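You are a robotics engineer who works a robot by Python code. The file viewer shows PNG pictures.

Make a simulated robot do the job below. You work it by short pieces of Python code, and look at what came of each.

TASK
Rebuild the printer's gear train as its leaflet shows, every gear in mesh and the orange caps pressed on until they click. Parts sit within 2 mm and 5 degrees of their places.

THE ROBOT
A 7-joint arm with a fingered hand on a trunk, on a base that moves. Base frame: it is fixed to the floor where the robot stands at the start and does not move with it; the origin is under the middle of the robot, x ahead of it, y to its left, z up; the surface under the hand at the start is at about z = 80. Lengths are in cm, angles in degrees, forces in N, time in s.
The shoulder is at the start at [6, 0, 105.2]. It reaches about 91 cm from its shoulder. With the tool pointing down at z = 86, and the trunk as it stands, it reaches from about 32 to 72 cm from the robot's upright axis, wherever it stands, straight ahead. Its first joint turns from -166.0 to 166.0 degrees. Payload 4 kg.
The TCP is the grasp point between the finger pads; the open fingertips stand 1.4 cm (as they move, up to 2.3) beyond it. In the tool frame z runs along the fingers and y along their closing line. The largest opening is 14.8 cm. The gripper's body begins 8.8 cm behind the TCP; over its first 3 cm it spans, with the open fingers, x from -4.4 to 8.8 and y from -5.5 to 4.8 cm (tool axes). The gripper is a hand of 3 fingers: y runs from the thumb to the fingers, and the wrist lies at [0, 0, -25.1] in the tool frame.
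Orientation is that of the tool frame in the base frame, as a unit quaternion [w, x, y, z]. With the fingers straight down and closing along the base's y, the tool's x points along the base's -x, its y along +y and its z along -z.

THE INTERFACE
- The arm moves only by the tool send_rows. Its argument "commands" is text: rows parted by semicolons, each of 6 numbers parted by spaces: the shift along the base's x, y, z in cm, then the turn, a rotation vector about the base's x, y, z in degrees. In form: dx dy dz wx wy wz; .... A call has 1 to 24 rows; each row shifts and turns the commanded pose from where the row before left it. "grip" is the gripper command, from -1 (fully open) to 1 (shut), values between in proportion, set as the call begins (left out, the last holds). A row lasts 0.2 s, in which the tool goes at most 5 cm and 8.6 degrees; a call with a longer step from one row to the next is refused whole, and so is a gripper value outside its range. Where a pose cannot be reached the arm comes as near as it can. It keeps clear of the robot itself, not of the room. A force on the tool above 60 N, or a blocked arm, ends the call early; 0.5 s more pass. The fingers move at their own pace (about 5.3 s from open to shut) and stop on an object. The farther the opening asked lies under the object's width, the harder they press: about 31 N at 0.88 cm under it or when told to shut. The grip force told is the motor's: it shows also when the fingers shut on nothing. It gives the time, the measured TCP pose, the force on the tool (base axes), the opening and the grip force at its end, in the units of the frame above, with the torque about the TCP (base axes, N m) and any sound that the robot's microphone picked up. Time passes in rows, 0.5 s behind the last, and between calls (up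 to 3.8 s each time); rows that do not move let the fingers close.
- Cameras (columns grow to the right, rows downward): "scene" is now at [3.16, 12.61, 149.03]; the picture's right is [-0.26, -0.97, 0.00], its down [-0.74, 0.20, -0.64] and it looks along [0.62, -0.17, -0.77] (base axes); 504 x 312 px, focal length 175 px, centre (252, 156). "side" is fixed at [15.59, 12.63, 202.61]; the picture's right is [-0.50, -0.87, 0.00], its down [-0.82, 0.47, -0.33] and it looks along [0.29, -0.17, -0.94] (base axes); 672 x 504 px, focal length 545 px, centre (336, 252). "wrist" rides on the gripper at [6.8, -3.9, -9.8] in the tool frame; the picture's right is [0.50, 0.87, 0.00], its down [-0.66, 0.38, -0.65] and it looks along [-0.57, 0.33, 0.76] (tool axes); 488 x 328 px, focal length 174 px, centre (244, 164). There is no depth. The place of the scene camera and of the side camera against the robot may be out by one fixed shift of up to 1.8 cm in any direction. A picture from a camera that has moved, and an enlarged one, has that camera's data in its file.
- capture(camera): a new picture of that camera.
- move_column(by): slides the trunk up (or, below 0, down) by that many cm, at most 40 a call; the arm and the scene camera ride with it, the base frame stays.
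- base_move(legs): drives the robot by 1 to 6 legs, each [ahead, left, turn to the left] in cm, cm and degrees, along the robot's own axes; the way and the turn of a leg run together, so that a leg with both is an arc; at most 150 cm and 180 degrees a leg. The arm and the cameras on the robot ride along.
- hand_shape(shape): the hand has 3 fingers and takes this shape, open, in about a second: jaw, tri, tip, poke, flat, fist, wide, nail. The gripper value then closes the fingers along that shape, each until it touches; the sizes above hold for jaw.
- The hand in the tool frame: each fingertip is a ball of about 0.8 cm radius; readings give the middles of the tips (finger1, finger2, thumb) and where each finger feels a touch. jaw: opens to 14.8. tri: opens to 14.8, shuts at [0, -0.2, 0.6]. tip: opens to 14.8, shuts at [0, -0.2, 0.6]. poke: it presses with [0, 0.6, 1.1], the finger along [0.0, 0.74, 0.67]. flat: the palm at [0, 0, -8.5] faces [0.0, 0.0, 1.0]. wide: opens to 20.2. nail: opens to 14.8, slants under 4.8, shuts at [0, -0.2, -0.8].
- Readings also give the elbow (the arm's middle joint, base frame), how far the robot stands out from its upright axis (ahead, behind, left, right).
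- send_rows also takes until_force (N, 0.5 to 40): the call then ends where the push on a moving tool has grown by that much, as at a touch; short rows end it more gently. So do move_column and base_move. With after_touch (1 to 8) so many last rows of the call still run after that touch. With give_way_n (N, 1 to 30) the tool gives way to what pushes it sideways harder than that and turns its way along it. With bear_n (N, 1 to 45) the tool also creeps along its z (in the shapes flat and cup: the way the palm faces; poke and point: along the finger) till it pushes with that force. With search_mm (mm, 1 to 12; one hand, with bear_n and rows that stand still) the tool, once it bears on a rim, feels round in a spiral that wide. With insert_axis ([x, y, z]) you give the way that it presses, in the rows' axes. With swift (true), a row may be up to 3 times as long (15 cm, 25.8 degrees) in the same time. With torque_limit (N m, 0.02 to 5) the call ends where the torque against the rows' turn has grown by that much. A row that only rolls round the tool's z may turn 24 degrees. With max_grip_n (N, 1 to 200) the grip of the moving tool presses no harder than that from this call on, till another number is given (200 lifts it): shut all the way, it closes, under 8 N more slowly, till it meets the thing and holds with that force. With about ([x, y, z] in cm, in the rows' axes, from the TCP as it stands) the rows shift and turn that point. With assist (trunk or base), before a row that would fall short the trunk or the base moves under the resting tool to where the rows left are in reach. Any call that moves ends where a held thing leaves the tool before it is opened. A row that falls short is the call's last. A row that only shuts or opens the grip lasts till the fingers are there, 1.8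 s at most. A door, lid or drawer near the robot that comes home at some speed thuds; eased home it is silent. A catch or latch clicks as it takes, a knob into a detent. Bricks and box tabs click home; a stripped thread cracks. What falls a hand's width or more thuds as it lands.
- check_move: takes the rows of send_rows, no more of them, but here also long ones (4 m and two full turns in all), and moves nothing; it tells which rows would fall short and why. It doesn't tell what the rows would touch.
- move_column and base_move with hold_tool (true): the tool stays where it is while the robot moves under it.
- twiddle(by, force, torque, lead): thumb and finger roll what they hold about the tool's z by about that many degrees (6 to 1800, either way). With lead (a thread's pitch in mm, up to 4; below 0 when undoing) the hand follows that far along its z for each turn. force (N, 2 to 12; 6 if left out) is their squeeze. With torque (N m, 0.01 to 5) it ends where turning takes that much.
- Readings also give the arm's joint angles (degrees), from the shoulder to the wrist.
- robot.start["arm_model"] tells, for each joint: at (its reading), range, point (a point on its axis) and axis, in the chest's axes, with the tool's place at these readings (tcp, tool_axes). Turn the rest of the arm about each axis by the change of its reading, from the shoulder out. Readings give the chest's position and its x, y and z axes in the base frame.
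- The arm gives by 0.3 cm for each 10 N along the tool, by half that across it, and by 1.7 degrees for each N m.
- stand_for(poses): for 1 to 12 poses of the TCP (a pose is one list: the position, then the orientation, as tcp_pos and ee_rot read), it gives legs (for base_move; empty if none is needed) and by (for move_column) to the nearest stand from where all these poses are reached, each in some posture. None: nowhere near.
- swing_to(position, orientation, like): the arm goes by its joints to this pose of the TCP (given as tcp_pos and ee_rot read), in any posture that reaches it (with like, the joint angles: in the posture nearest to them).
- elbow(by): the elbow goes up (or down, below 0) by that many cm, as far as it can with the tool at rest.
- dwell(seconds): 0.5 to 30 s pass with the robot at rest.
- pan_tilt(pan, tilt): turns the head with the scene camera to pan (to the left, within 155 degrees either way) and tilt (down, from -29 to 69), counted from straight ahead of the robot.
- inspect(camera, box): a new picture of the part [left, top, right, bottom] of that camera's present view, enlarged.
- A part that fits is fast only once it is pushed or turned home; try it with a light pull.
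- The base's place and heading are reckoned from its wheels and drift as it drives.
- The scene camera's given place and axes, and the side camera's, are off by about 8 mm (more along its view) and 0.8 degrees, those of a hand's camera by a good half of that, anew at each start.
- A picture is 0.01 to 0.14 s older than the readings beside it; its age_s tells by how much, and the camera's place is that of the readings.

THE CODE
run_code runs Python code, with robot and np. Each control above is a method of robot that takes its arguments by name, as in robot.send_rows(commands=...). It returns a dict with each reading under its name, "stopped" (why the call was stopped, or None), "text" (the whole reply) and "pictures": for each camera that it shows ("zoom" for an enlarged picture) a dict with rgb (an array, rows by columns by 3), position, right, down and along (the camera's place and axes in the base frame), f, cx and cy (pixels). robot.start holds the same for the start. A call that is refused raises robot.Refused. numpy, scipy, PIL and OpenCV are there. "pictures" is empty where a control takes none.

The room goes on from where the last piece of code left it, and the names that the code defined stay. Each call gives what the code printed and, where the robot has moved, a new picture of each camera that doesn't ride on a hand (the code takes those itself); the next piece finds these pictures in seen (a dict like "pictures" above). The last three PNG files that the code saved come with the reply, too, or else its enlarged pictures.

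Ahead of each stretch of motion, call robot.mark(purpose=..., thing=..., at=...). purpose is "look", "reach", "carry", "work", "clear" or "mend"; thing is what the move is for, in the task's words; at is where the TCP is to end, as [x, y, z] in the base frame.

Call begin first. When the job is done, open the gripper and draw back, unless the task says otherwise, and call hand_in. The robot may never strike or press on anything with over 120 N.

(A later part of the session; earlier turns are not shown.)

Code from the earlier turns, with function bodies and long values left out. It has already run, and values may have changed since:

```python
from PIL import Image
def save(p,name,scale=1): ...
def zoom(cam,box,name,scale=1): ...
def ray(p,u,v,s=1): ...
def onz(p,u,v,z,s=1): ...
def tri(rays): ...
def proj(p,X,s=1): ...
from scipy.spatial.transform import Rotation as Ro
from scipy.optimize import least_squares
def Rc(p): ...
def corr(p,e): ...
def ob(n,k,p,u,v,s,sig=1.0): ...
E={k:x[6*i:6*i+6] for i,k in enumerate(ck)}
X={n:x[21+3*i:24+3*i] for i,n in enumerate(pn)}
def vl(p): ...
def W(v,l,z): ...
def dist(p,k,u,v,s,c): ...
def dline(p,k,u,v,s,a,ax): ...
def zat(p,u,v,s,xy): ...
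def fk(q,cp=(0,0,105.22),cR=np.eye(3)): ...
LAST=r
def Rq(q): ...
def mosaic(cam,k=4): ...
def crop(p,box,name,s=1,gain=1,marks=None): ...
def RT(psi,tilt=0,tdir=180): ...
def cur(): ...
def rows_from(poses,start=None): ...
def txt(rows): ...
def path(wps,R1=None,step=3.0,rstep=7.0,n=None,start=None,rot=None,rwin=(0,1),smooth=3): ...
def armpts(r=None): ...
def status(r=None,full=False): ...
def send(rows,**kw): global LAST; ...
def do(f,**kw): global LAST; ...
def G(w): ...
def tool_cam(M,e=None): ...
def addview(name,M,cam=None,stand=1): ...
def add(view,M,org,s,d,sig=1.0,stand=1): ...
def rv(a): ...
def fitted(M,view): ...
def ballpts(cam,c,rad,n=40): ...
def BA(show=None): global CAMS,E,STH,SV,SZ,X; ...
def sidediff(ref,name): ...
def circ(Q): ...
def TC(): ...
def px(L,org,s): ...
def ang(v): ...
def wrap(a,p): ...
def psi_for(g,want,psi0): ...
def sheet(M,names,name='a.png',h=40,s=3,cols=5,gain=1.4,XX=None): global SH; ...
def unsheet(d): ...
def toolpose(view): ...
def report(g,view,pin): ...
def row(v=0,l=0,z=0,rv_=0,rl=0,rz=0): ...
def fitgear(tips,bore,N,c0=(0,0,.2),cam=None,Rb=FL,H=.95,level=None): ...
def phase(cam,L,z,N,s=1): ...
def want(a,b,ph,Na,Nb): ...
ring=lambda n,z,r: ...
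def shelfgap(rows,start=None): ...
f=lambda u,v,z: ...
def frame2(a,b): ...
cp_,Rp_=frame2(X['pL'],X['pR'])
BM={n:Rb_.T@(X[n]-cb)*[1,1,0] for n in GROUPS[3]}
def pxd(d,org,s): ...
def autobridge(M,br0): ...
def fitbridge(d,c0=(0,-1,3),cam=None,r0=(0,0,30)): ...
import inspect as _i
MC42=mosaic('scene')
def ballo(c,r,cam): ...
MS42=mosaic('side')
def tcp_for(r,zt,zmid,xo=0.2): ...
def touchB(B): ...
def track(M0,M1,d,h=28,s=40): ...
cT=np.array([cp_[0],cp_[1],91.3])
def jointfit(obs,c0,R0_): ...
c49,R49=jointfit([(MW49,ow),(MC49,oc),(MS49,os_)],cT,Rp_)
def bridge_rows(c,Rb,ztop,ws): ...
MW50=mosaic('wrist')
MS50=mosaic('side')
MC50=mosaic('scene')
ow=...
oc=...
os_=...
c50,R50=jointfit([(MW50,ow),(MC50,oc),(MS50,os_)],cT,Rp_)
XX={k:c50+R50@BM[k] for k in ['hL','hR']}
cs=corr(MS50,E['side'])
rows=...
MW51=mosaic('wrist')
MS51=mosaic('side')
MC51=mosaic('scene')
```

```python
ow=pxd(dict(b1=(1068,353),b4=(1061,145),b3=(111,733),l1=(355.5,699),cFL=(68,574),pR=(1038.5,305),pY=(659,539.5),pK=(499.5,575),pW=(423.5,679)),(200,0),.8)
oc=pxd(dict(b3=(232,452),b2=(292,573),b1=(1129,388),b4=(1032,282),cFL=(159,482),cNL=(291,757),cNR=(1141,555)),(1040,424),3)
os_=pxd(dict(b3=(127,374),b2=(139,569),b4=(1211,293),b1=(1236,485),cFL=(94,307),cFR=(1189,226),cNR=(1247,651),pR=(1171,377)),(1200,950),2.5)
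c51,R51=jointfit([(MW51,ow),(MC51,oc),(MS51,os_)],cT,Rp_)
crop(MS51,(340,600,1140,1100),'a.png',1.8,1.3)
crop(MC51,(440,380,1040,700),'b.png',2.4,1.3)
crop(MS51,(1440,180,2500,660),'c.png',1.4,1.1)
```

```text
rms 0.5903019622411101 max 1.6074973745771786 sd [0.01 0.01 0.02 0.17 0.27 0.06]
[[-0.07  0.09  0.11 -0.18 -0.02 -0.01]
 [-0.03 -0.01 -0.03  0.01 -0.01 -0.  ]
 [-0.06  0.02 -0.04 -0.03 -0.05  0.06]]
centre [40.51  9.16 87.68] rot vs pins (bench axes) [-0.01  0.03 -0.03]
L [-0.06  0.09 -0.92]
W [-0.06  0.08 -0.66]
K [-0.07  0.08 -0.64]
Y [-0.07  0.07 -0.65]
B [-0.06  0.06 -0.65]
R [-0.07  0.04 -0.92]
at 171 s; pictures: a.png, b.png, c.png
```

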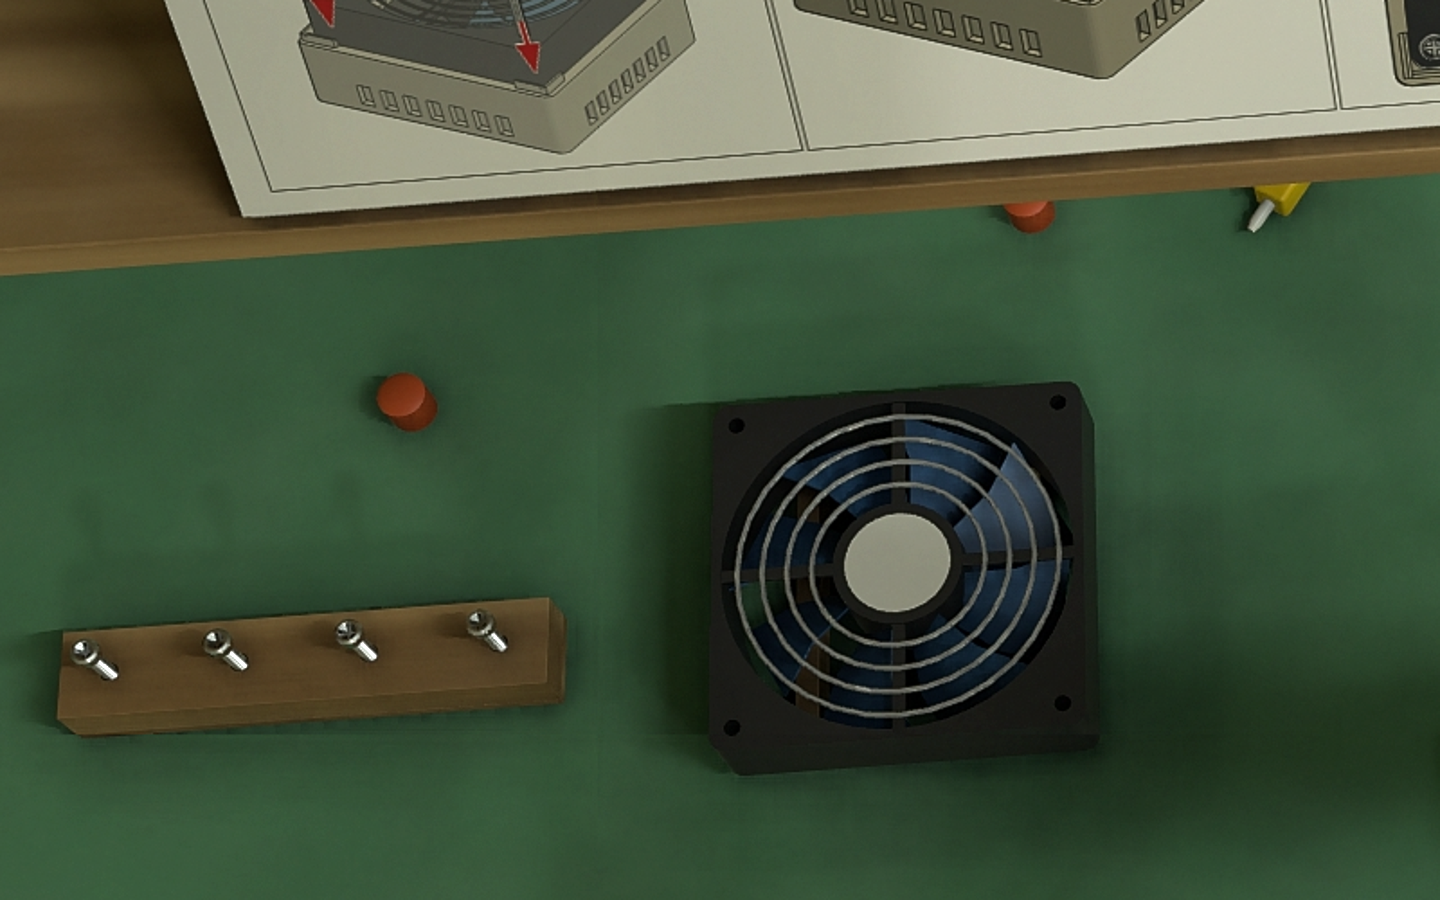

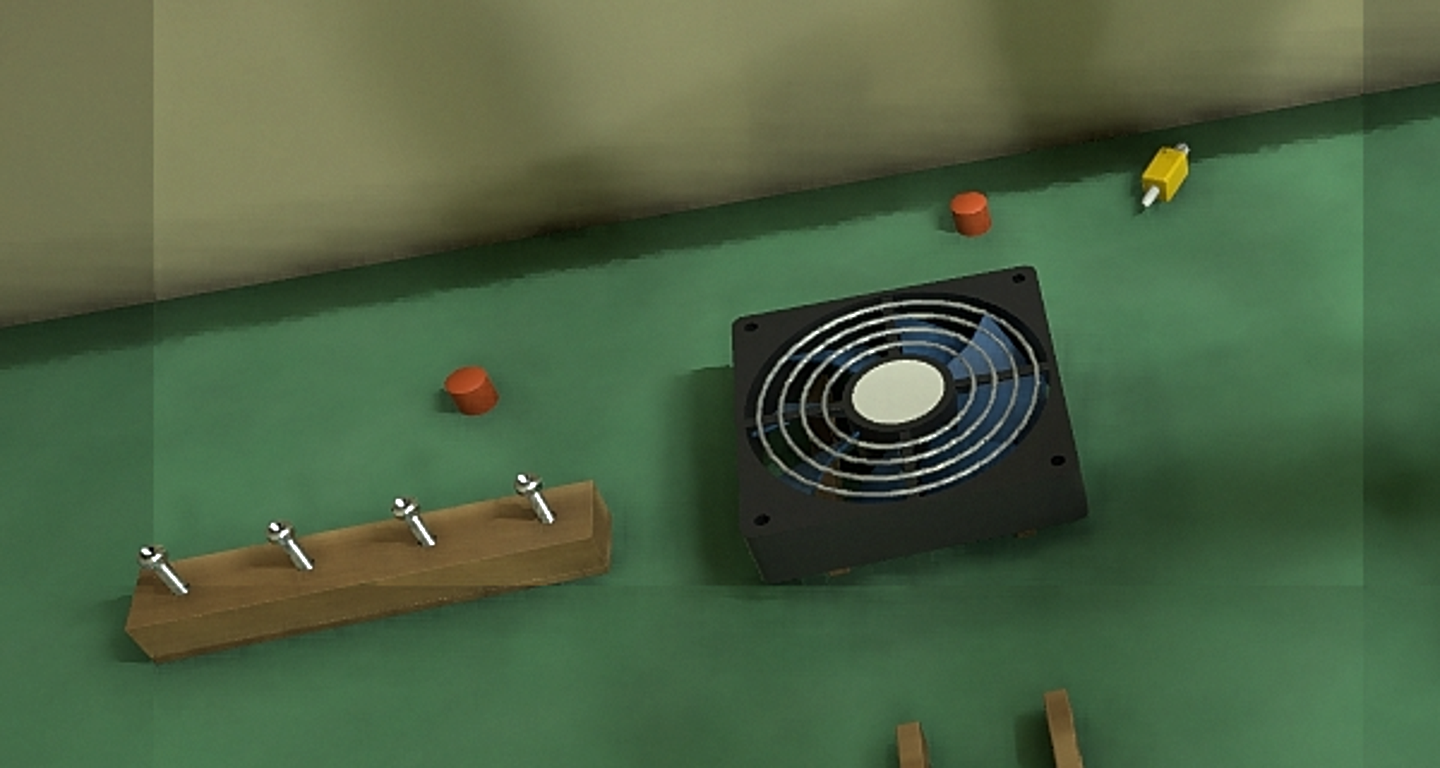

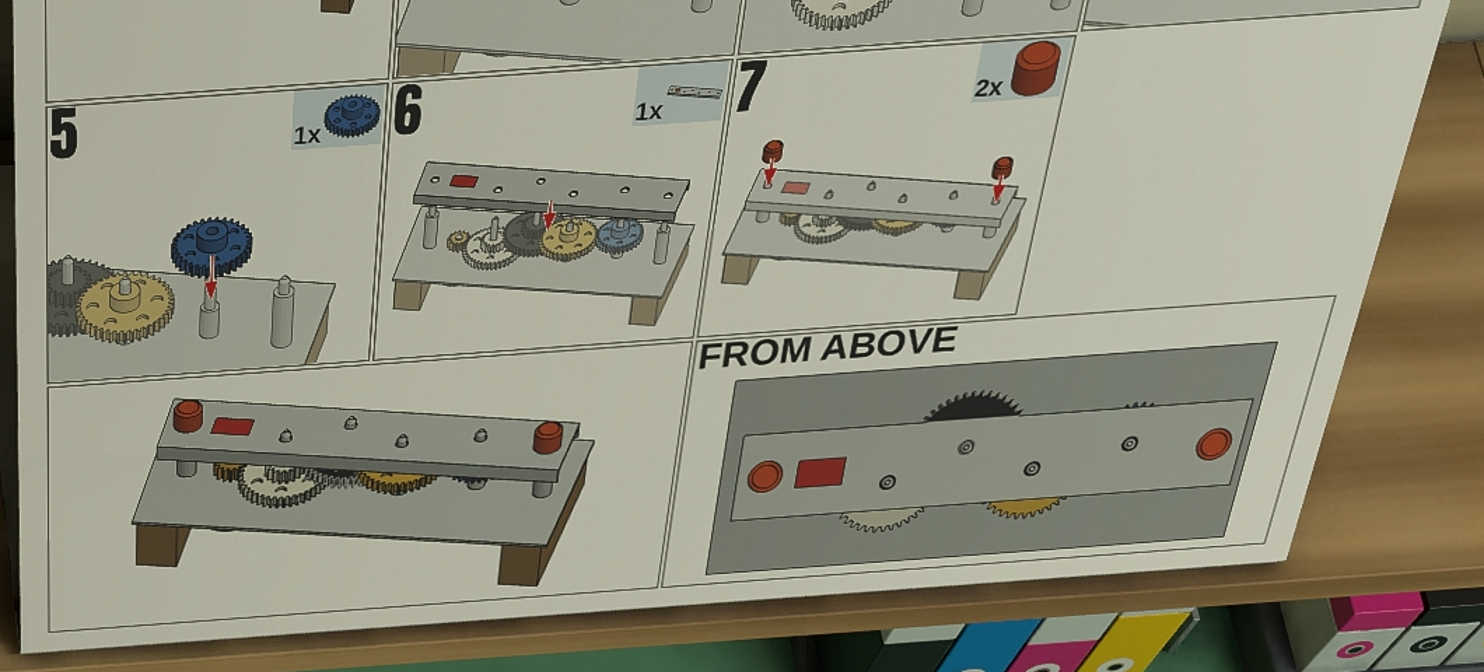

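```python
cs=corr(MS51,E['side']); cc=corr(MC51,E['scene'])
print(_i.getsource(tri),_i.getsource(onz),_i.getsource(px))
def tri2(a,b):
    A=np.zeros((3,3)); B=np.zeros(3); rs=[]
    for cam,uv in ((cs,px(a,(340,600),1.8)),(cc,px(b,(440,380),2.4))):
        d=ray(cam,*uv); d=d[1] if isinstance(d,tuple) else d; d=d/np.linalg.norm(d); M=np.eye(3)-np.outer(d,d); A+=M; B+=M@cam['position']; rs.append((M,cam['position']))
    q=np.linalg.solve(A,B); return vl(q),round(float(np.linalg.norm(rs[0][0]@(q-rs[0][1]))),3)
for n,a,b in [('fan hole FR',(1058,402),(1019,278)),('fan hole FL',(737,426),(751,327)),('NL',(732,728),(762,519.5)),('NR',(1062.5,703),(1058,460.5)),('hub',(897.5,562),(898,391.5)),('cap1',(401,395),(467,380)),('screw1',(479,621),(526,482)),('screw2',(347,631),(403,505)),('plug tip',(1252,229),(1146,205)),('plug corner',(1285,213),(1168,172))]: print(n,tri2(a,b))
for uv in [(0,325),(250,279),(550,229),(900,170),(1200,122),(1439,82)]: print('wall foot',vl(onz(cc,*px(uv,(440,380),2.4),80.05)))
for uv in [(712,403),(1075,381),(1081,386)]: print('fan',vl(onz(cs,*px(uv,(340,600),1.8),83.7)))
print('cap2',vl(onz(cc,*px((969,202),(440,380),2.4),81.3)))
s=MS42['state']; _,_,pts=armpts(s); c2=corr(MS42,E['side']); f=pts[4]-pts[5]; f/=np.linalg.norm(f)
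mk=[]
for t in range(0,36,2):
    q=pts[5]+f*t; n_=np.cross(f,q-c2['position']); n_/=np.linalg.norm(n_)
    for r in (-4.5,-3.5,0,3.5,4.5): mk.append(proj(c2,q+n_*r))
crop(MS42,(240,790,1040,1540),'a.png',1.7,1.3,marks=np.array(mk))
crop(MC51,(760,390,1000,550),'b.png',6,1.3)
```

```text
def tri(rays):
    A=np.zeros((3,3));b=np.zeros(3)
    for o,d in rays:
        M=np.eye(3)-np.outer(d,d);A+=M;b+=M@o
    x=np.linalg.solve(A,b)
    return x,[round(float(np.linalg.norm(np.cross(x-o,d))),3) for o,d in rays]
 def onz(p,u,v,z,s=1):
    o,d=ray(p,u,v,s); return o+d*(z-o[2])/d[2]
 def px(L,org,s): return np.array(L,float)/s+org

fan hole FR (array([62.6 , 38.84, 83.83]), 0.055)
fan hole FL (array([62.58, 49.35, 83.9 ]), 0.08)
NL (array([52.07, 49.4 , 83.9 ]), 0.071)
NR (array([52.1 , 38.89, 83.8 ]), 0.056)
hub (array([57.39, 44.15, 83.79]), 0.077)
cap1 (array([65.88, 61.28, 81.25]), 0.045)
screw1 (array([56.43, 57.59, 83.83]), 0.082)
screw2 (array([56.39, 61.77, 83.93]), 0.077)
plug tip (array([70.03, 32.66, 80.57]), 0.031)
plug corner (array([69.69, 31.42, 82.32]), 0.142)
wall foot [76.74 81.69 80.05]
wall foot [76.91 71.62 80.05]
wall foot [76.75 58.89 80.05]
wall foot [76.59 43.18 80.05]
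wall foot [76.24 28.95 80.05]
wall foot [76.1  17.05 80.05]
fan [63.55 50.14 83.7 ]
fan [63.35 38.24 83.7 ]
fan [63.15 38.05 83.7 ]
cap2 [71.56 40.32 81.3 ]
at 171 s; pictures: a.png, b.png
```

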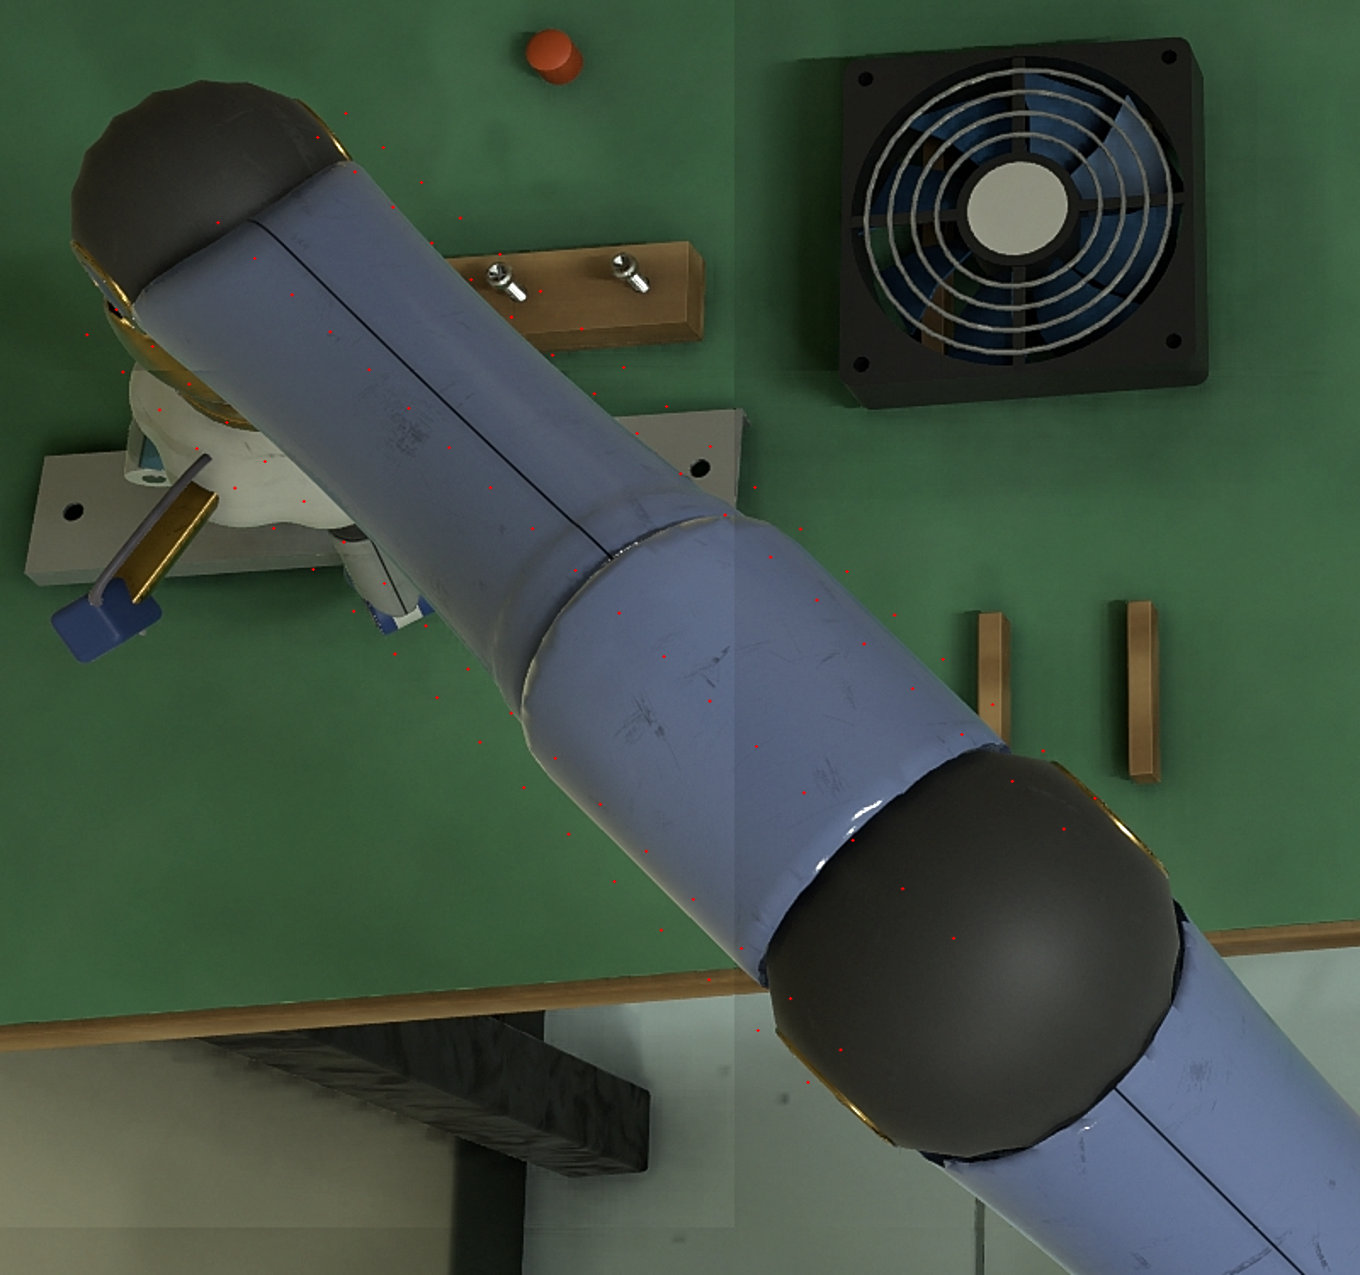

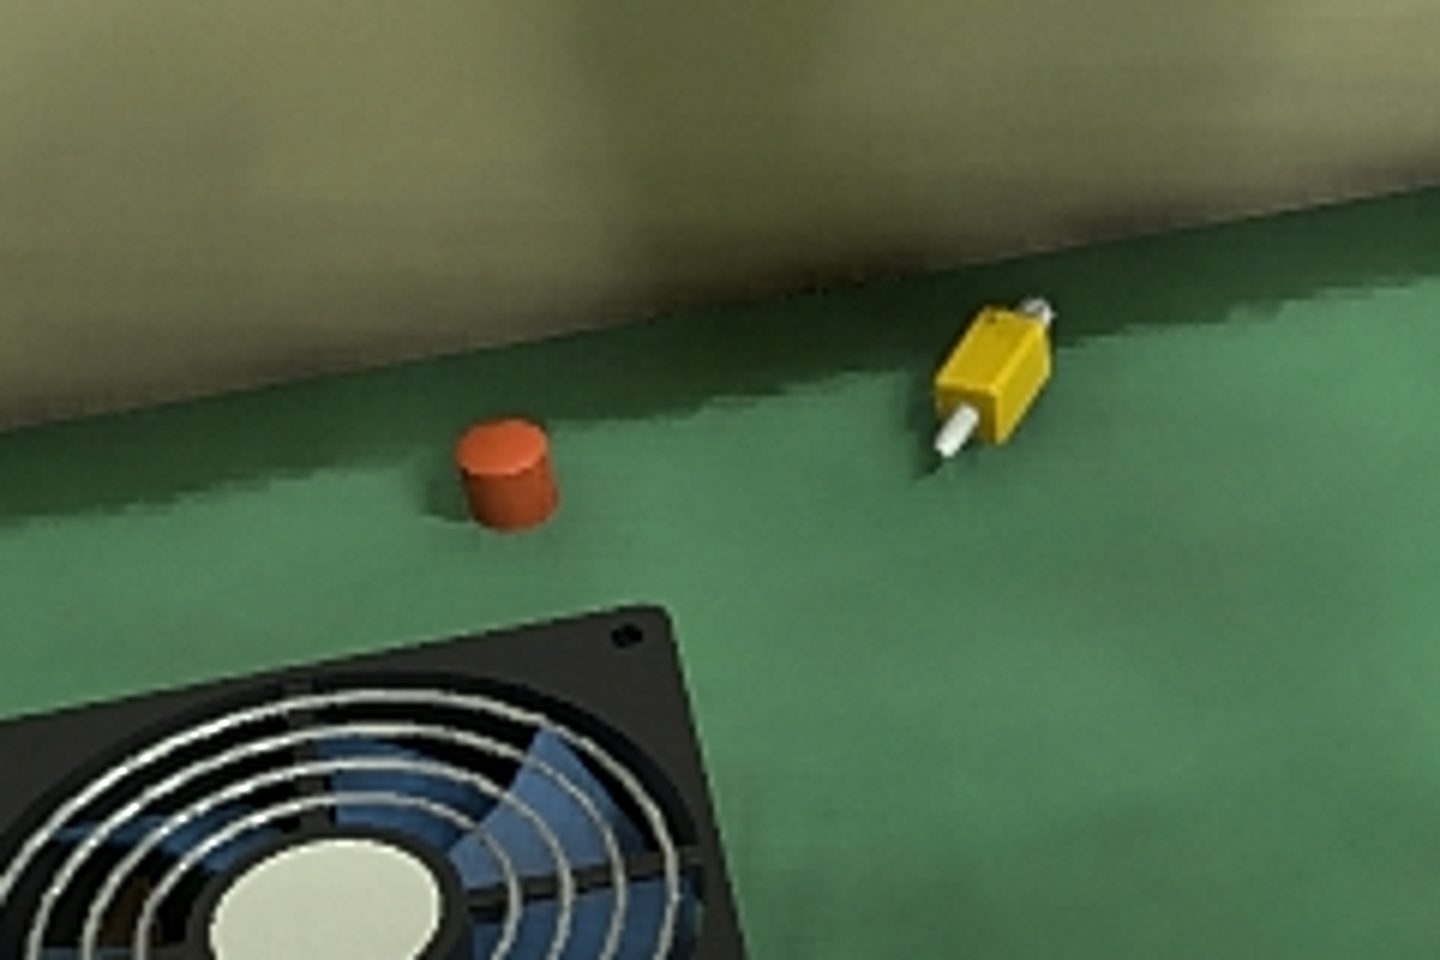

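```python
cam=TC()
def jointpos(uv,az,lat):
    e=np.array([np.cos(np.radians(az)),np.sin(np.radians(az)),0]); n_=np.cross([0,0,1],e); n_*=np.sign(n_@cam['position'])
    o,d=ray(cam,*px(uv,(200,0),.8)); q=o+d*(lat-o@n_)/(d@n_); return np.array([q@e,q[2]])
for lat in(.9,1.05):
    print('thumb r3.14',jointpos((398,392),-90,lat),jointpos((221,462),-90,lat+.1),' f1 r2.04',jointpos((811,423),30,lat),jointpos((1014,466),30,lat+.1))
# planar arm: shoulder-wrist distance and forearm slope against q4
def planar(q4):
    _,_,P_=fk(np.array([0,0,0,q4,0,0,0.]),np.zeros(3)); s=P_[5]-P_[1]; f=P_[5]-P_[4]
    return np.linalg.norm(s),np.degrees(np.arctan2(s[2],s[0])-np.arctan2(f[2],f[0]))
Q4=np.arange(2,120,.5); PL=np.array([planar(q) for q in Q4]); print(Q4[::8][:10],PL[::8][:10].T)
sh=vl(armpts()[2][1]); print('shoulder',sh)
i0=PL[:,0].argmax()
def slope(wv,h,sh_=None):
    s_=sh if sh_ is None else sh_
    dh=np.hypot(wv[0]-s_[0],wv[1]-s_[1]); D=np.hypot(dh,wv[2]-h)
    return D,np.interp(-D,-PL[i0:,0],Q4[i0:]),np.interp(-D,-PL[i0:,0],PL[i0:,1])-np.degrees(np.arctan2(wv[2]-h,dh))
for nm in('cap1','cap2'):
    c=vl(X[nm])
    for h in (80,84.2,86,88,90,92,95):
        print(nm,h,'D,q4,slope',np.array(slope([c[0],c[1],105.2],h)),np.array(slope([c[0],c[1],106.2],h)))
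for nm,ps in(('cap1',60),('cap2',120)):
    q=Ro.from_matrix(RT(ps)).as_quat(); print(robot.stand_for(poses=[[X[nm][0],X[nm][1],80.2,q[3],q[0],q[1],q[2]]])['text'])
```

```text
thumb r3.14 [ 5.15 -1.5 ] [ 6.4  -4.67]  f1 r2.04 [ 4.25 -1.83] [ 6.15 -4.62]
thumb r3.14 [ 5.12 -1.72] [ 6.34 -4.82]  f1 r2.04 [ 4.25 -2.04] [ 6.09 -4.77]
[ 2.  6. 10. 14. 18. 22. 26. 30. 34. 38.] [[66.12 66.3  66.39 66.4  66.34 66.19 65.96 65.65 65.26 64.79]
 [ 1.01  3.05  5.09  7.13  9.17 11.21 13.25 15.29 17.33 19.37]]
shoulder [11.23 26.58 84.22]
cap1 80 D,q4,slope [ 69.47  12.5  -14.91] [ 69.84  12.5  -15.67]
cap1 84.2 D,q4,slope [ 68.06  12.5  -11.61] [ 68.37  12.5  -12.41]
cap1 86 D,q4,slope [ 67.52  12.5  -10.16] [ 67.81  12.5  -10.97]
cap1 88 D,q4,slope [66.98 12.5  -8.52] [67.24 12.5  -9.34]
cap1 90 D,q4,slope [66.49 12.5  -6.85] [66.73 12.5  -7.69]
cap1 92 D,q4,slope [66.07 24.27  0.84] [66.27 19.95 -2.21]
cap1 95 D,q4,slope [65.53 31.26  6.98] [65.7  29.44  5.18]
cap2 80 D,q4,slope [ 66.79  12.5  -15.8 ] [ 67.17  12.5  -16.59]
cap2 84.2 D,q4,slope [65.32 33.41 -1.73] [65.65 29.99 -4.3 ]
cap2 86 D,q4,slope [64.76 38.19  2.22] [65.07 35.71  0.11]
cap2 88 D,q4,slope [64.2  42.28  6.01] [64.47 40.36  4.18]
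cap2 90 D,q4,slope [63.69 45.52  9.4 ] [63.94 43.99  7.75]
cap2 92 D,q4,slope [63.24 48.15 12.5 ] [63.46 46.9  10.99]
cap2 95 D,q4,slope [62.69 51.18 16.74] [62.86 50.28 15.38]
legs: [[15.0, 7.5, 0.0]]
by: 0.0
legs: [[15.0, 0.0, 0.0]]
by: 0.0
at 171 s; pictures: scene, side
```

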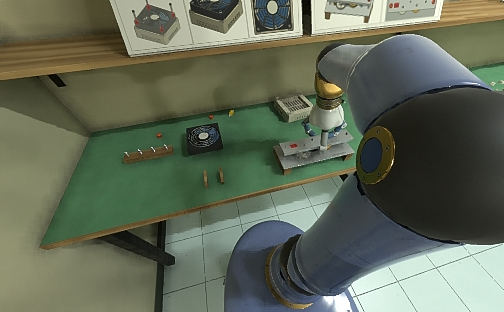

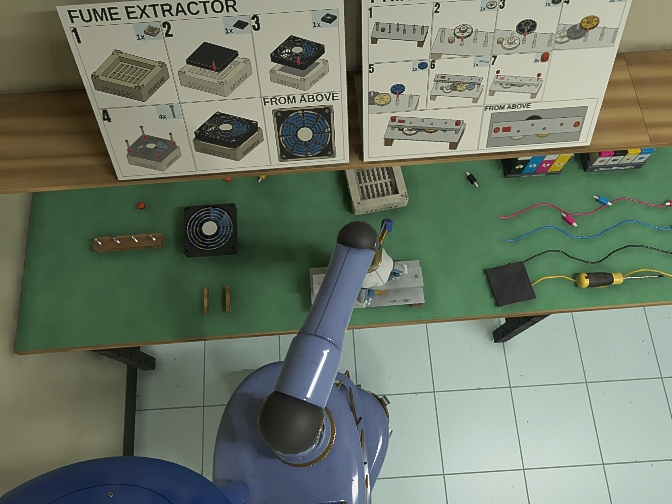

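```python
p,R=cur()
def longrows(poses):
    rr=rows_from(poses); return rr
for vv in (66,68,69,70,71,71.5):
    poses=[(W(41,7,92),R),(W(42,20,90),RT(45)),(W(45,35,85),RT(120)),(W(vv,40.3,80.1),RT(120))]
    r=robot.check_move(commands=txt(rows_from(poses)))
    print(vv,np.array(slope([vv,40.3,105.2],84.2)),r['text'][:260].replace('\n',' | '))
print(LAST['text'])
```

```text
66 [60.24 62.41 11.44] every row is in reach | fingertips at the last pose, as now bent (base frame): [[78.6, 9.3, 81.2], [77.2, 4.9, 80.7], [74.1, 9.5, 80.8]]
68 [62.07 54.31  7.92] every row is in reach | fingertips at the last pose, as now bent (base frame): [[80.4, 8.5, 81.2], [79.0, 4.0, 80.7], [75.9, 8.6, 80.8]]
69 [62.98 49.61  5.82] every row is in reach | fingertips at the last pose, as now bent (base frame): [[81.3, 8.0, 81.2], [79.9, 3.6, 80.7], [76.8, 8.2, 80.8]]
70 [63.9  44.23  3.36] every row is in reach | fingertips at the last pose, as now bent (base frame): [[82.2, 7.6, 81.2], [80.8, 3.2, 80.7], [77.7, 7.7, 80.8]]
71 [64.82 37.74  0.33] every row is in reach | fingertips at the last pose, as now bent (base frame): [[83.1, 7.2, 81.2], [81.7, 2.7, 80.7], [78.6, 7.3, 80.8]]
71.5 [65.28 33.76 -1.56] every row is in reach | fingertips at the last pose, as now bent (base frame): [[83.5, 7.0, 81.2], [82.2, 2.5, 80.7], [79.0, 7.1, 80.8]]
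t: 170.6
tcp_pos: [39.68, -11.15, 87.1]
ee_rot: [0.096, 0.733, -0.673, 0.027]
contact_force: [0.4, -0.8, 2.2]
mean force: [0.61, -0.81, 1.38]
torque: [0.02, 0.01, -0.02]
grip_width: 4.56
finger_force: 10.7
shape: nail
fingertips: [[1.78, 1.0, -1.13], [-2.8, 1.72, -0.72], [0.01, -3.14, -0.89]]
touch: [-, [-2.57, 1.23, -0.36], [-0.38, -2.69, -0.12]]
joint angles: [-6.4, -5.1, -30.9, 112.4, -14.3, 68.0, 130.3]
elbow: [20.97, 17.3, 118.25]
joints allow a turn about the tool's z of: [40.0, -350.0]
trunk travel left (down, up): [-27.9, 31.1]
robot x, y, heading: [15.67, 21.79, -25.0]
stands out: [45.1, 34.5, 32.0, 30.8]
chest position: [16.1, 21.76, 84.2]
chest axes: [[0.9049, -0.4256, 0.0], [0.4256, 0.9049, 0.0], [0.0, 0.0, 1.0]]
head pan, tilt: [-15.2, 50.3]
at 171 s; pictures: scene, side
```

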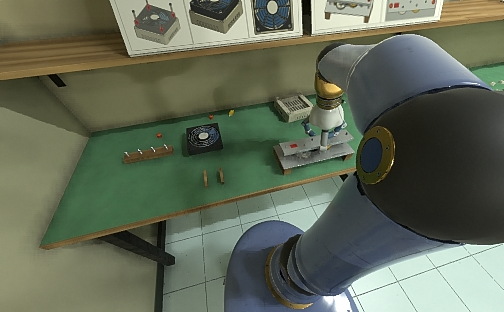

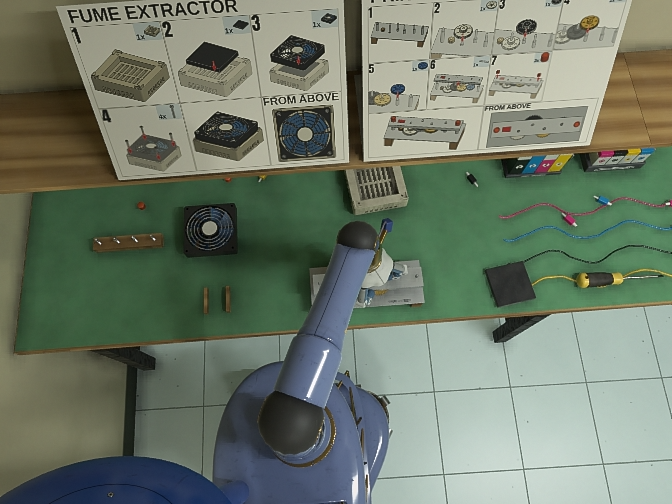

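```python
def handspheres(r):
    S=[]
    for az in(-90,30,150):
        e=np.array([np.cos(np.radians(az)),np.sin(np.radians(az)),0]); n_=np.cross([0,0,1],e); z=np.array([0,0,1.])
        tip=e*r-.8*z; dj=e*(r+2.1)-1.6*z; mj=e*(5.6+.25*r)-(4.35+.12*r)*z; bj=e*4.2-9.3*z
        S+=[(*tip,.87),(*((tip+dj)/2),.92),(*((mj+dj)/2),1.0),(*((mj+bj)/2),1.2),(*bj,1.4)]
        for s in(-1,1): S+=[(*(dj+s*.42*n_),.87),(*(mj+s*.45*n_),.97)]
    S+=[(0,0,-12,4.8),(7.5,-4.33,-10.7,2.3)]
    return np.array(S)
BOX=dict(fan=((51.3,38.05,79),(63.4,50.15,84.05)),block=((54.9,56,79),(57.9,71.8,82.1)),screws=((55.9,57.1,79),(56.95,70.8,84.0)),wall=((76.3,-50,0),(90,100,200)),plug=((69.9,29.8,79),(74.5,32.9,81.35)),shelf=((55.4,-50,110.72),(90,100,113.3)))
def boxd(Pt,b):
    lo,hi=np.array(b[0]),np.array(b[1]); q=np.maximum(lo-Pt,Pt-hi); return np.linalg.norm(np.maximum(q,0),axis=-1)+np.minimum(q.max(-1),0)
RV=np.array([vl(e) for e in np.eye(3)]).T   # base->bench
FS=np.arange(0,33,2.); FR=np.where(FS<1,3.7,np.where(FS<17,3.4,np.where(FS<29,4.2,4.8)))
def clear(pv,Rt,r,sh_):
    S=handspheres(r); Rb=RV@Rt; Pt=pv+S[:,:3]@Rb.T; out={k:(boxd(Pt,b)-S[:,3]).min() for k,b in BOX.items()}
    out['table']=(Pt[:,2]-S[:,3]).min()-80.05
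    w=pv-25.1*Rb[:,2]; D,q4,sl=slope(w,sh_[2],sh_); u=np.r_[(sh_-w)[:2],0]; u/=np.linalg.norm(u); f=u*np.cos(np.radians(sl))+[0,0,np.sin(np.radians(sl))]
    Fp=w+np.outer(FS,f); out['shelf']=min(out['shelf'],(boxd(Fp,BOX['shelf'])-FR).min()); out['wallw']=76.3-w[0]-3.7; out['D']=D; out['slope']=sl; out['wz']=w[2]
    return out
SH2=np.array([13.7,37,77.])
def optpath(a,b,psi,r,sh_,N=12,want=1.6,init=None):
    a=np.array(a,float); b=np.array(b,float); sc=np.array([1,1,1,.22])
    def full(x): return np.vstack([a,x.reshape(-1,4),b])
    def res(x):
        Q=full(x); rr=list((np.diff(Q,2,axis=0)*sc).ravel()*.8)+list((np.diff(Q,axis=0)*sc).ravel()*.25)
        for q in np.vstack([Q[1:-1],(Q[1:]+Q[:-1])/2]):
            c=clear(q[:3],RT(psi,q[3],180),r,sh_); rr+=[3*max(0,want-c[k]) for k in list(BOX)+['table','wallw']]
        return np.array(rr)
    Q0_=np.linspace(a,b,N+1) if init is None else init
    s=least_squares(res,Q0_[1:-1].ravel(),max_nfev=25); return full(s.x)
def showpath(Q,psi,r,sh_):
    for q in Q:
        c=clear(q[:3],RT(psi,q[3],180),r,sh_); print(q,{k:round(float(v),1) for k,v in c.items() if v<4 or k in('D','slope','wz')})
import time; t0=time.time()
print(clear(np.array([65.87,61.3,80.1]),RT(60),2.4,SH2)); print(clear(np.array([71.53,40.33,80.1]),RT(120),2.3,SH2))
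init=np.linspace([48,61.3,88,45],[65.87,61.3,81.9,18],11); init[1:-1,2]+=1.5; init[1:-1,3]+=8
Q1=optpath(init[0],init[-1],60,2.4,SH2,N=10,init=init); showpath(Q1,60,2.4,SH2); print(time.time()-t0)
```

```text
{'fan': np.float64(4.628080702287354), 'block': np.float64(4.229233564210485), 'screws': np.float64(4.510207836841334), 'wall': np.float64(3.25999999999999), 'plug': np.float64(23.050977575106014), 'shelf': np.float64(1.82000000000001), 'table': np.float64(-0.020000000000010232), 'wallw': np.float64(6.729999999999992), 'D': np.float64(64.08930409982621), 'slope': np.float64(-4.178222219847683), 'wz': np.float64(105.19999999999999)}
{'fan': np.float64(1.098574630029099), 'block': np.float64(12.830396557922736), 'screws': np.float64(13.102447857402407), 'wall': np.float64(-0.0300000000000038), 'plug': np.float64(2.405634545132248), 'shelf': np.float64(1.82000000000001), 'table': np.float64(-0.020000000000010232), 'wallw': np.float64(1.0699999999999958), 'D': np.float64(64.42544373149478), 'slope': np.float64(-5.206357390013757), 'wz': np.float64(105.19999999999999)}
[48.  61.3 88.  45. ] {'D': 41.1, 'slope': 15.3, 'wz': 105.7}
[50.47 61.3  88.02 43.36] {'D': 42.8, 'slope': 14.5, 'wz': 106.3}
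[52.91 61.3  87.98 41.69] {'D': 44.5, 'slope': 13.7, 'wz': 106.7}
[55.27 61.3  87.86 40.  ] {'screws': 3.4, 'D': 46.3, 'slope': 12.9, 'wz': 107.1}
[57.5  61.3  87.57 38.24] {'screws': 2.6, 'D': 48.0, 'slope': 12.1, 'wz': 107.3}
[59.55 61.3  87.06 36.4 ] {'block': 3.8, 'screws': 1.9, 'D': 49.6, 'slope': 11.5, 'wz': 107.3}
[61.33 61.3  86.21 34.45] {'block': 3.1, 'screws': 1.6, 'D': 51.0, 'slope': 11.3, 'wz': 106.9}
[62.74 61.3  84.97 32.26] {'block': 2.5, 'screws': 1.9, 'shelf': 3.9, 'D': 52.1, 'slope': 11.6, 'wz': 106.2}
[63.92 61.3  83.62 29.26] {'block': 2.5, 'screws': 1.6, 'shelf': 2.7, 'table': 2.8, 'D': 53.3, 'slope': 11.5, 'wz': 105.5}
[64.93 61.3  82.49 24.78] {'block': 2.7, 'screws': 2.2, 'shelf': 1.8, 'table': 1.8, 'D': 55.2, 'slope': 10.1, 'wz': 105.3}
[65.87 61.3  81.9  18.  ] {'block': 3.5, 'screws': 3.4, 'shelf': 1.2, 'table': 1.4, 'D': 58.2, 'slope': 6.2, 'wz': 105.8}
2.8322362899780273
at 171 s; pictures: none, as the robot has not moved
```

```python
p,R=cur()
robot.mark(purpose='clear',thing='bridge plate',at=list(p+[0,0,4]))
up=[row(z=.45,rv_=-1.5),row(z=.6,rv_=-1.5),row(z=1.0),row(z=1.3)]
q,Rq_=p.copy(),R.copy()
for r_ in up: q=q+r_[:3]; Rq_=rv(r_[3:])@Rq_
print('tilt after',np.degrees(vl(Rq_[:,2]))[:2])
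rows=np.vstack([up,path([q+W(0.3,1.5,4.5),W(45.5,50.9,95.2)],RT(60,45,180),n=20,start=(q,Rq_),rwin=(0.04,1))])
print(np.abs(rows).max(0),shelfgap(rows).min())
r=robot.check_move(commands=txt(rows)); print(r['text'])
if 'every row' in r['text'] and abs(np.degrees(vl(Rq_[:,2]))[1])>12:
    send(rows,grip=G(5.5))
```

```text
tilt after [ -0.29 -14.29]
[1.59 2.59 1.45 2.14 0.8  5.91] 11.046224817857148
every row is in reach
fingertips at the last pose, as now bent (base frame): [[63.5, 26.3, 97.4], [60.2, 24.6, 94.5], [62.6, 29.6, 94.6]]
t 176.0 stop: None | vlz [45.49 50.9  95.15] psi 68.06 zaxis deg [40.69  0.36] F [ 0.05  0.13 -0.1 ] T [ 0.02 -0.02  0.02] w 5.45 ff 0.0
   tips [[2.98, 1.81, -0.39], [-3.17, 1.74, -0.47], [0.0, -3.53, -0.49]] q [-37.5, -11.4, 15.6, 116.8, -42.0, 52.2, 133.8] chest z 84.23 elbow [  8.07  25.38 117.98] wrist [ 27.65  50.88 112.65] slope 15.8
   > joints allow a turn about the tool's z of: [40.0, -310.0]
at 176 s; pictures: scene, side
```

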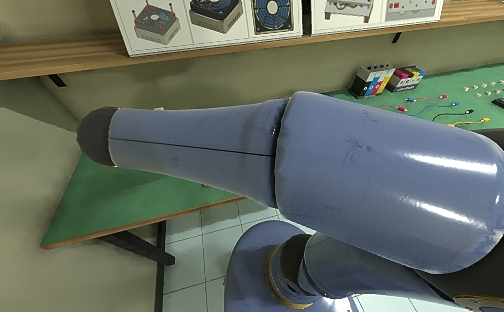

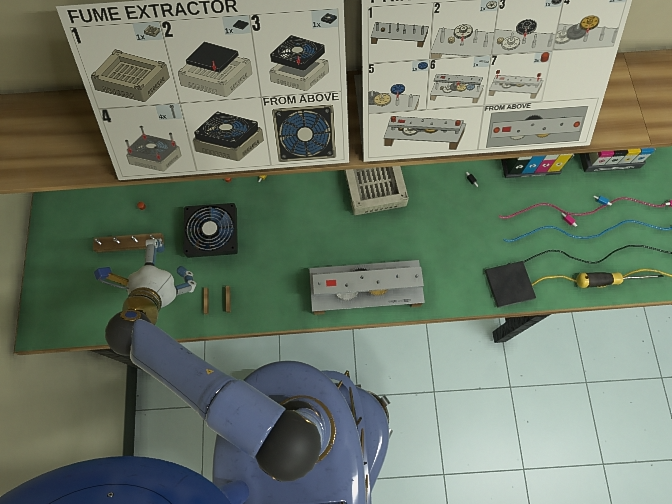

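```python
robot.mark(purpose='reach',thing='orange cap',at=list(W(65.87,61.3,80.1)))
do(robot.base_move,legs=[[2.5,10.4,0]])
if not LAST['stopped']:
    do(robot.move_column,by=-7.2)
print(LAST['text'])
print('shoulder',vl(armpts()[2][1]))
MW52=mosaic('wrist'); crop(MW52,(0,0,1952,1312),'a.png',0.7,1.2)
MC52=mosaic('scene'); crop(MC52,(0,0,2016,1248),'b.png',0.7,1.2)
MS52=mosaic('side')
```

```text
t 177.4 stop: None | vlz [47.88 61.27 95.03] psi 67.82 zaxis deg [40.76  0.08] F [-0.26  0.32  0.3 ] T [-0.04  0.01  0.02] w 5.45 ff 0.1
   tips [[2.98, 1.81, -0.39], [-3.17, 1.74, -0.47], [0.0, -3.53, -0.49]] q [-37.5, -11.4, 15.6, 116.9, -42.0, 52.1, 133.8] chest z 84.45 elbow [ 10.81  35.87 118.1 ] wrist [ 30.11  61.28 112.81] slope 15.9
t 178.8 stop: None | vlz [47.95 61.23 87.95] psi 67.82 zaxis deg [40.76  0.08] F [ 0.35 -0.28 -0.4 ] T [-0.01 -0.   -0.02] w 5.45 ff 0.0
   tips [[2.98, 1.81, -0.39], [-3.17, 1.74, -0.47], [0.0, -3.53, -0.49]] q [-37.8, -11.4, 15.4, 116.9, -42.1, 52.2, 134.0] chest z 77.15 elbow [ 10.46  35.8  110.84] wrist [ 30.34  61.27 105.52] slope 15.9
t: 178.8
tcp_pos: [69.56, 34.77, 87.95]
ee_rot: [0.178, 0.922, 0.036, 0.342]
contact_force: [0.2, -0.4, -0.4]
torque: [-0.01, 0.0, -0.02]
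grip_width: 5.45
finger_force: 0.0
shape: nail
fingertips: [[2.98, 1.81, -0.39], [-3.17, 1.74, -0.47], [0.0, -3.53, -0.49]]
joint angles: [-37.8, -11.4, 15.4, 116.9, -42.1, 52.2, 134.0]
elbow: [24.79, 27.86, 110.84]
trunk travel left (down, up): [-20.7, 38.3]
robot x, y, heading: [22.34, 29.99, -25.5]
stands out: [44.2, 34.0, 33.9, 30.6]
chest position: [22.99, 30.03, 77.15]
chest axes: [[0.9041, -0.4273, 0.0], [0.4273, 0.9041, -0.0001], [0.0001, 0.0001, 1.0]]
head pan, tilt: [-15.2, 50.3]
shoulder [13.91 36.99 77.17]
at 179 s; pictures: scene, side, a.png, b.png
```

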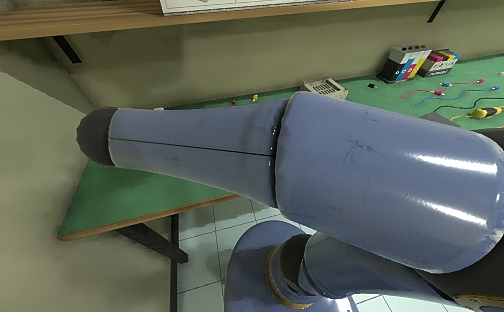

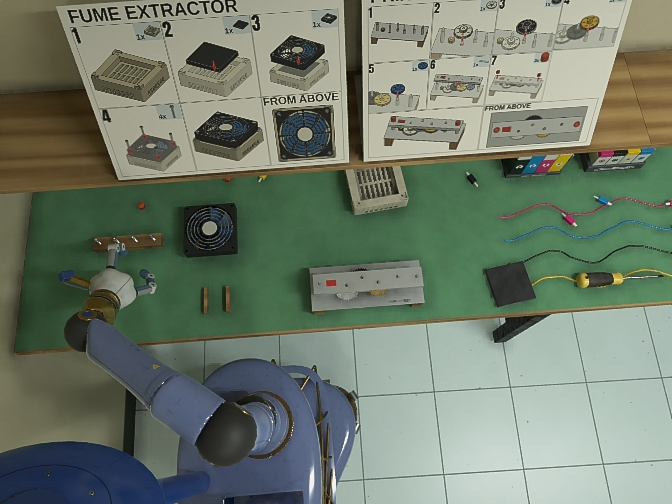

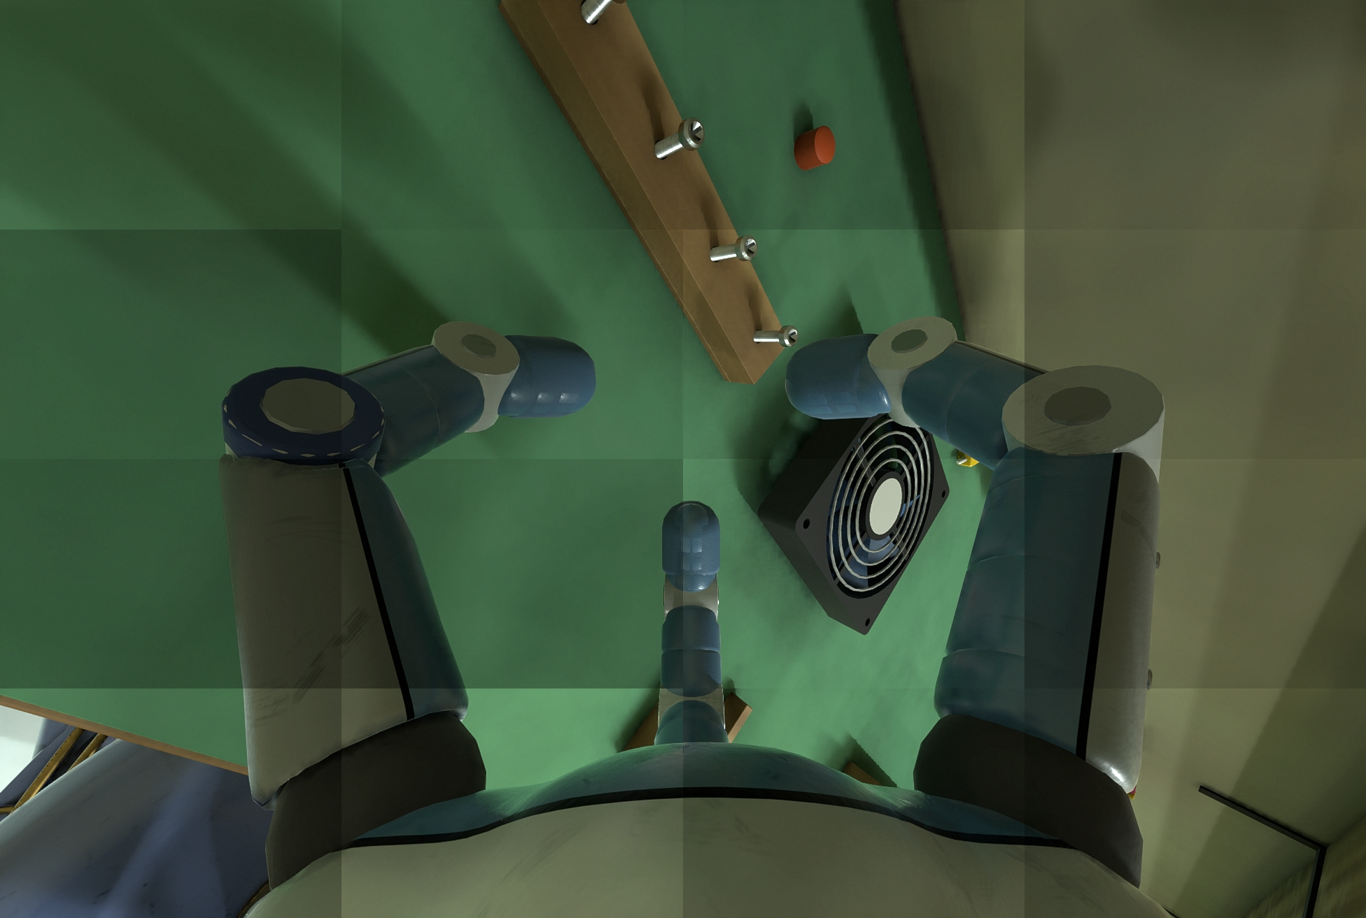

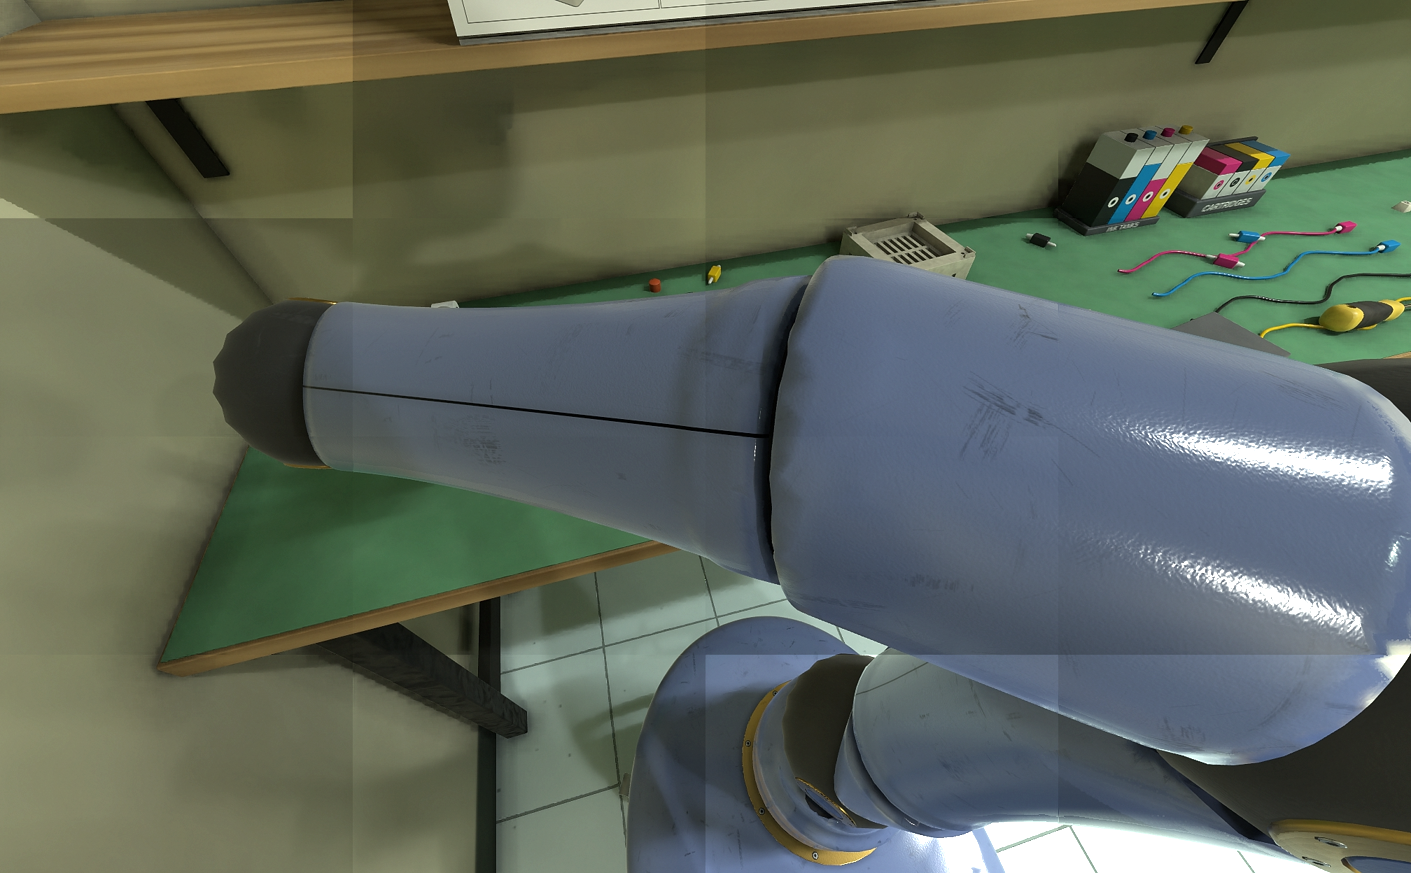

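```python
cw=corr(MW52,E['wrist']); c2=corr(MC52,E['scene'])
for n,uv,z in [('cap1',(823.5,145),81.27),('NL 52.07 49.4',(806.5,523.5),83.87),('NR 52.1 38.89',(867,622),83.85),('FR 62.6 38.84',(944,494),83.85),('screw1 56.43 57.59',(792,336),83.9),('screw2 56.39 61.77',(751,247),83.9)]:
    print(n,vl(onz(cw,*px(uv,(0,0),.7),z)))
for uv in [(897,5),(930,160),(962,310)]: print('wall foot',vl(onz(cw,*px(uv,(0,0),.7),80.05)))
print('cap2',vl(onz(c2,*px((655,282),(0,0),.7),81.3)))
crop(MC52,(180,120,380,280),'a.png',5,1.6)
crop(MC51,(140,260,340,420),'b.png',5,1.6)
a=Image.fromarray(MC52['rgb'][0:120,1660:1820]).resize((800,600),Image.BICUBIC); b=Image.fromarray(MC42['rgb'][90:210,1520:1680]).resize((800,600),Image.BICUBIC)
Image.fromarray(np.hstack([a,b])).save('c.png')
```

```text
cap1 [65.88 61.55 81.27]
NL 52.07 49.4 [52.12 49.51 83.87]
NR 52.1 38.89 [52.05 38.97 83.85]
FR 62.6 38.84 [62.72 38.76 83.85]
screw1 56.43 57.59 [56.48 57.67 83.9 ]
screw2 56.39 61.77 [56.55 61.89 83.9 ]
wall foot [76.97 63.59 80.05]
wall foot [76.89 55.11 80.05]
wall foot [76.78 43.41 80.05]
cap2 [71.53 40.38 81.3 ]
at 179 s; pictures: a.png, b.png, c.png
```

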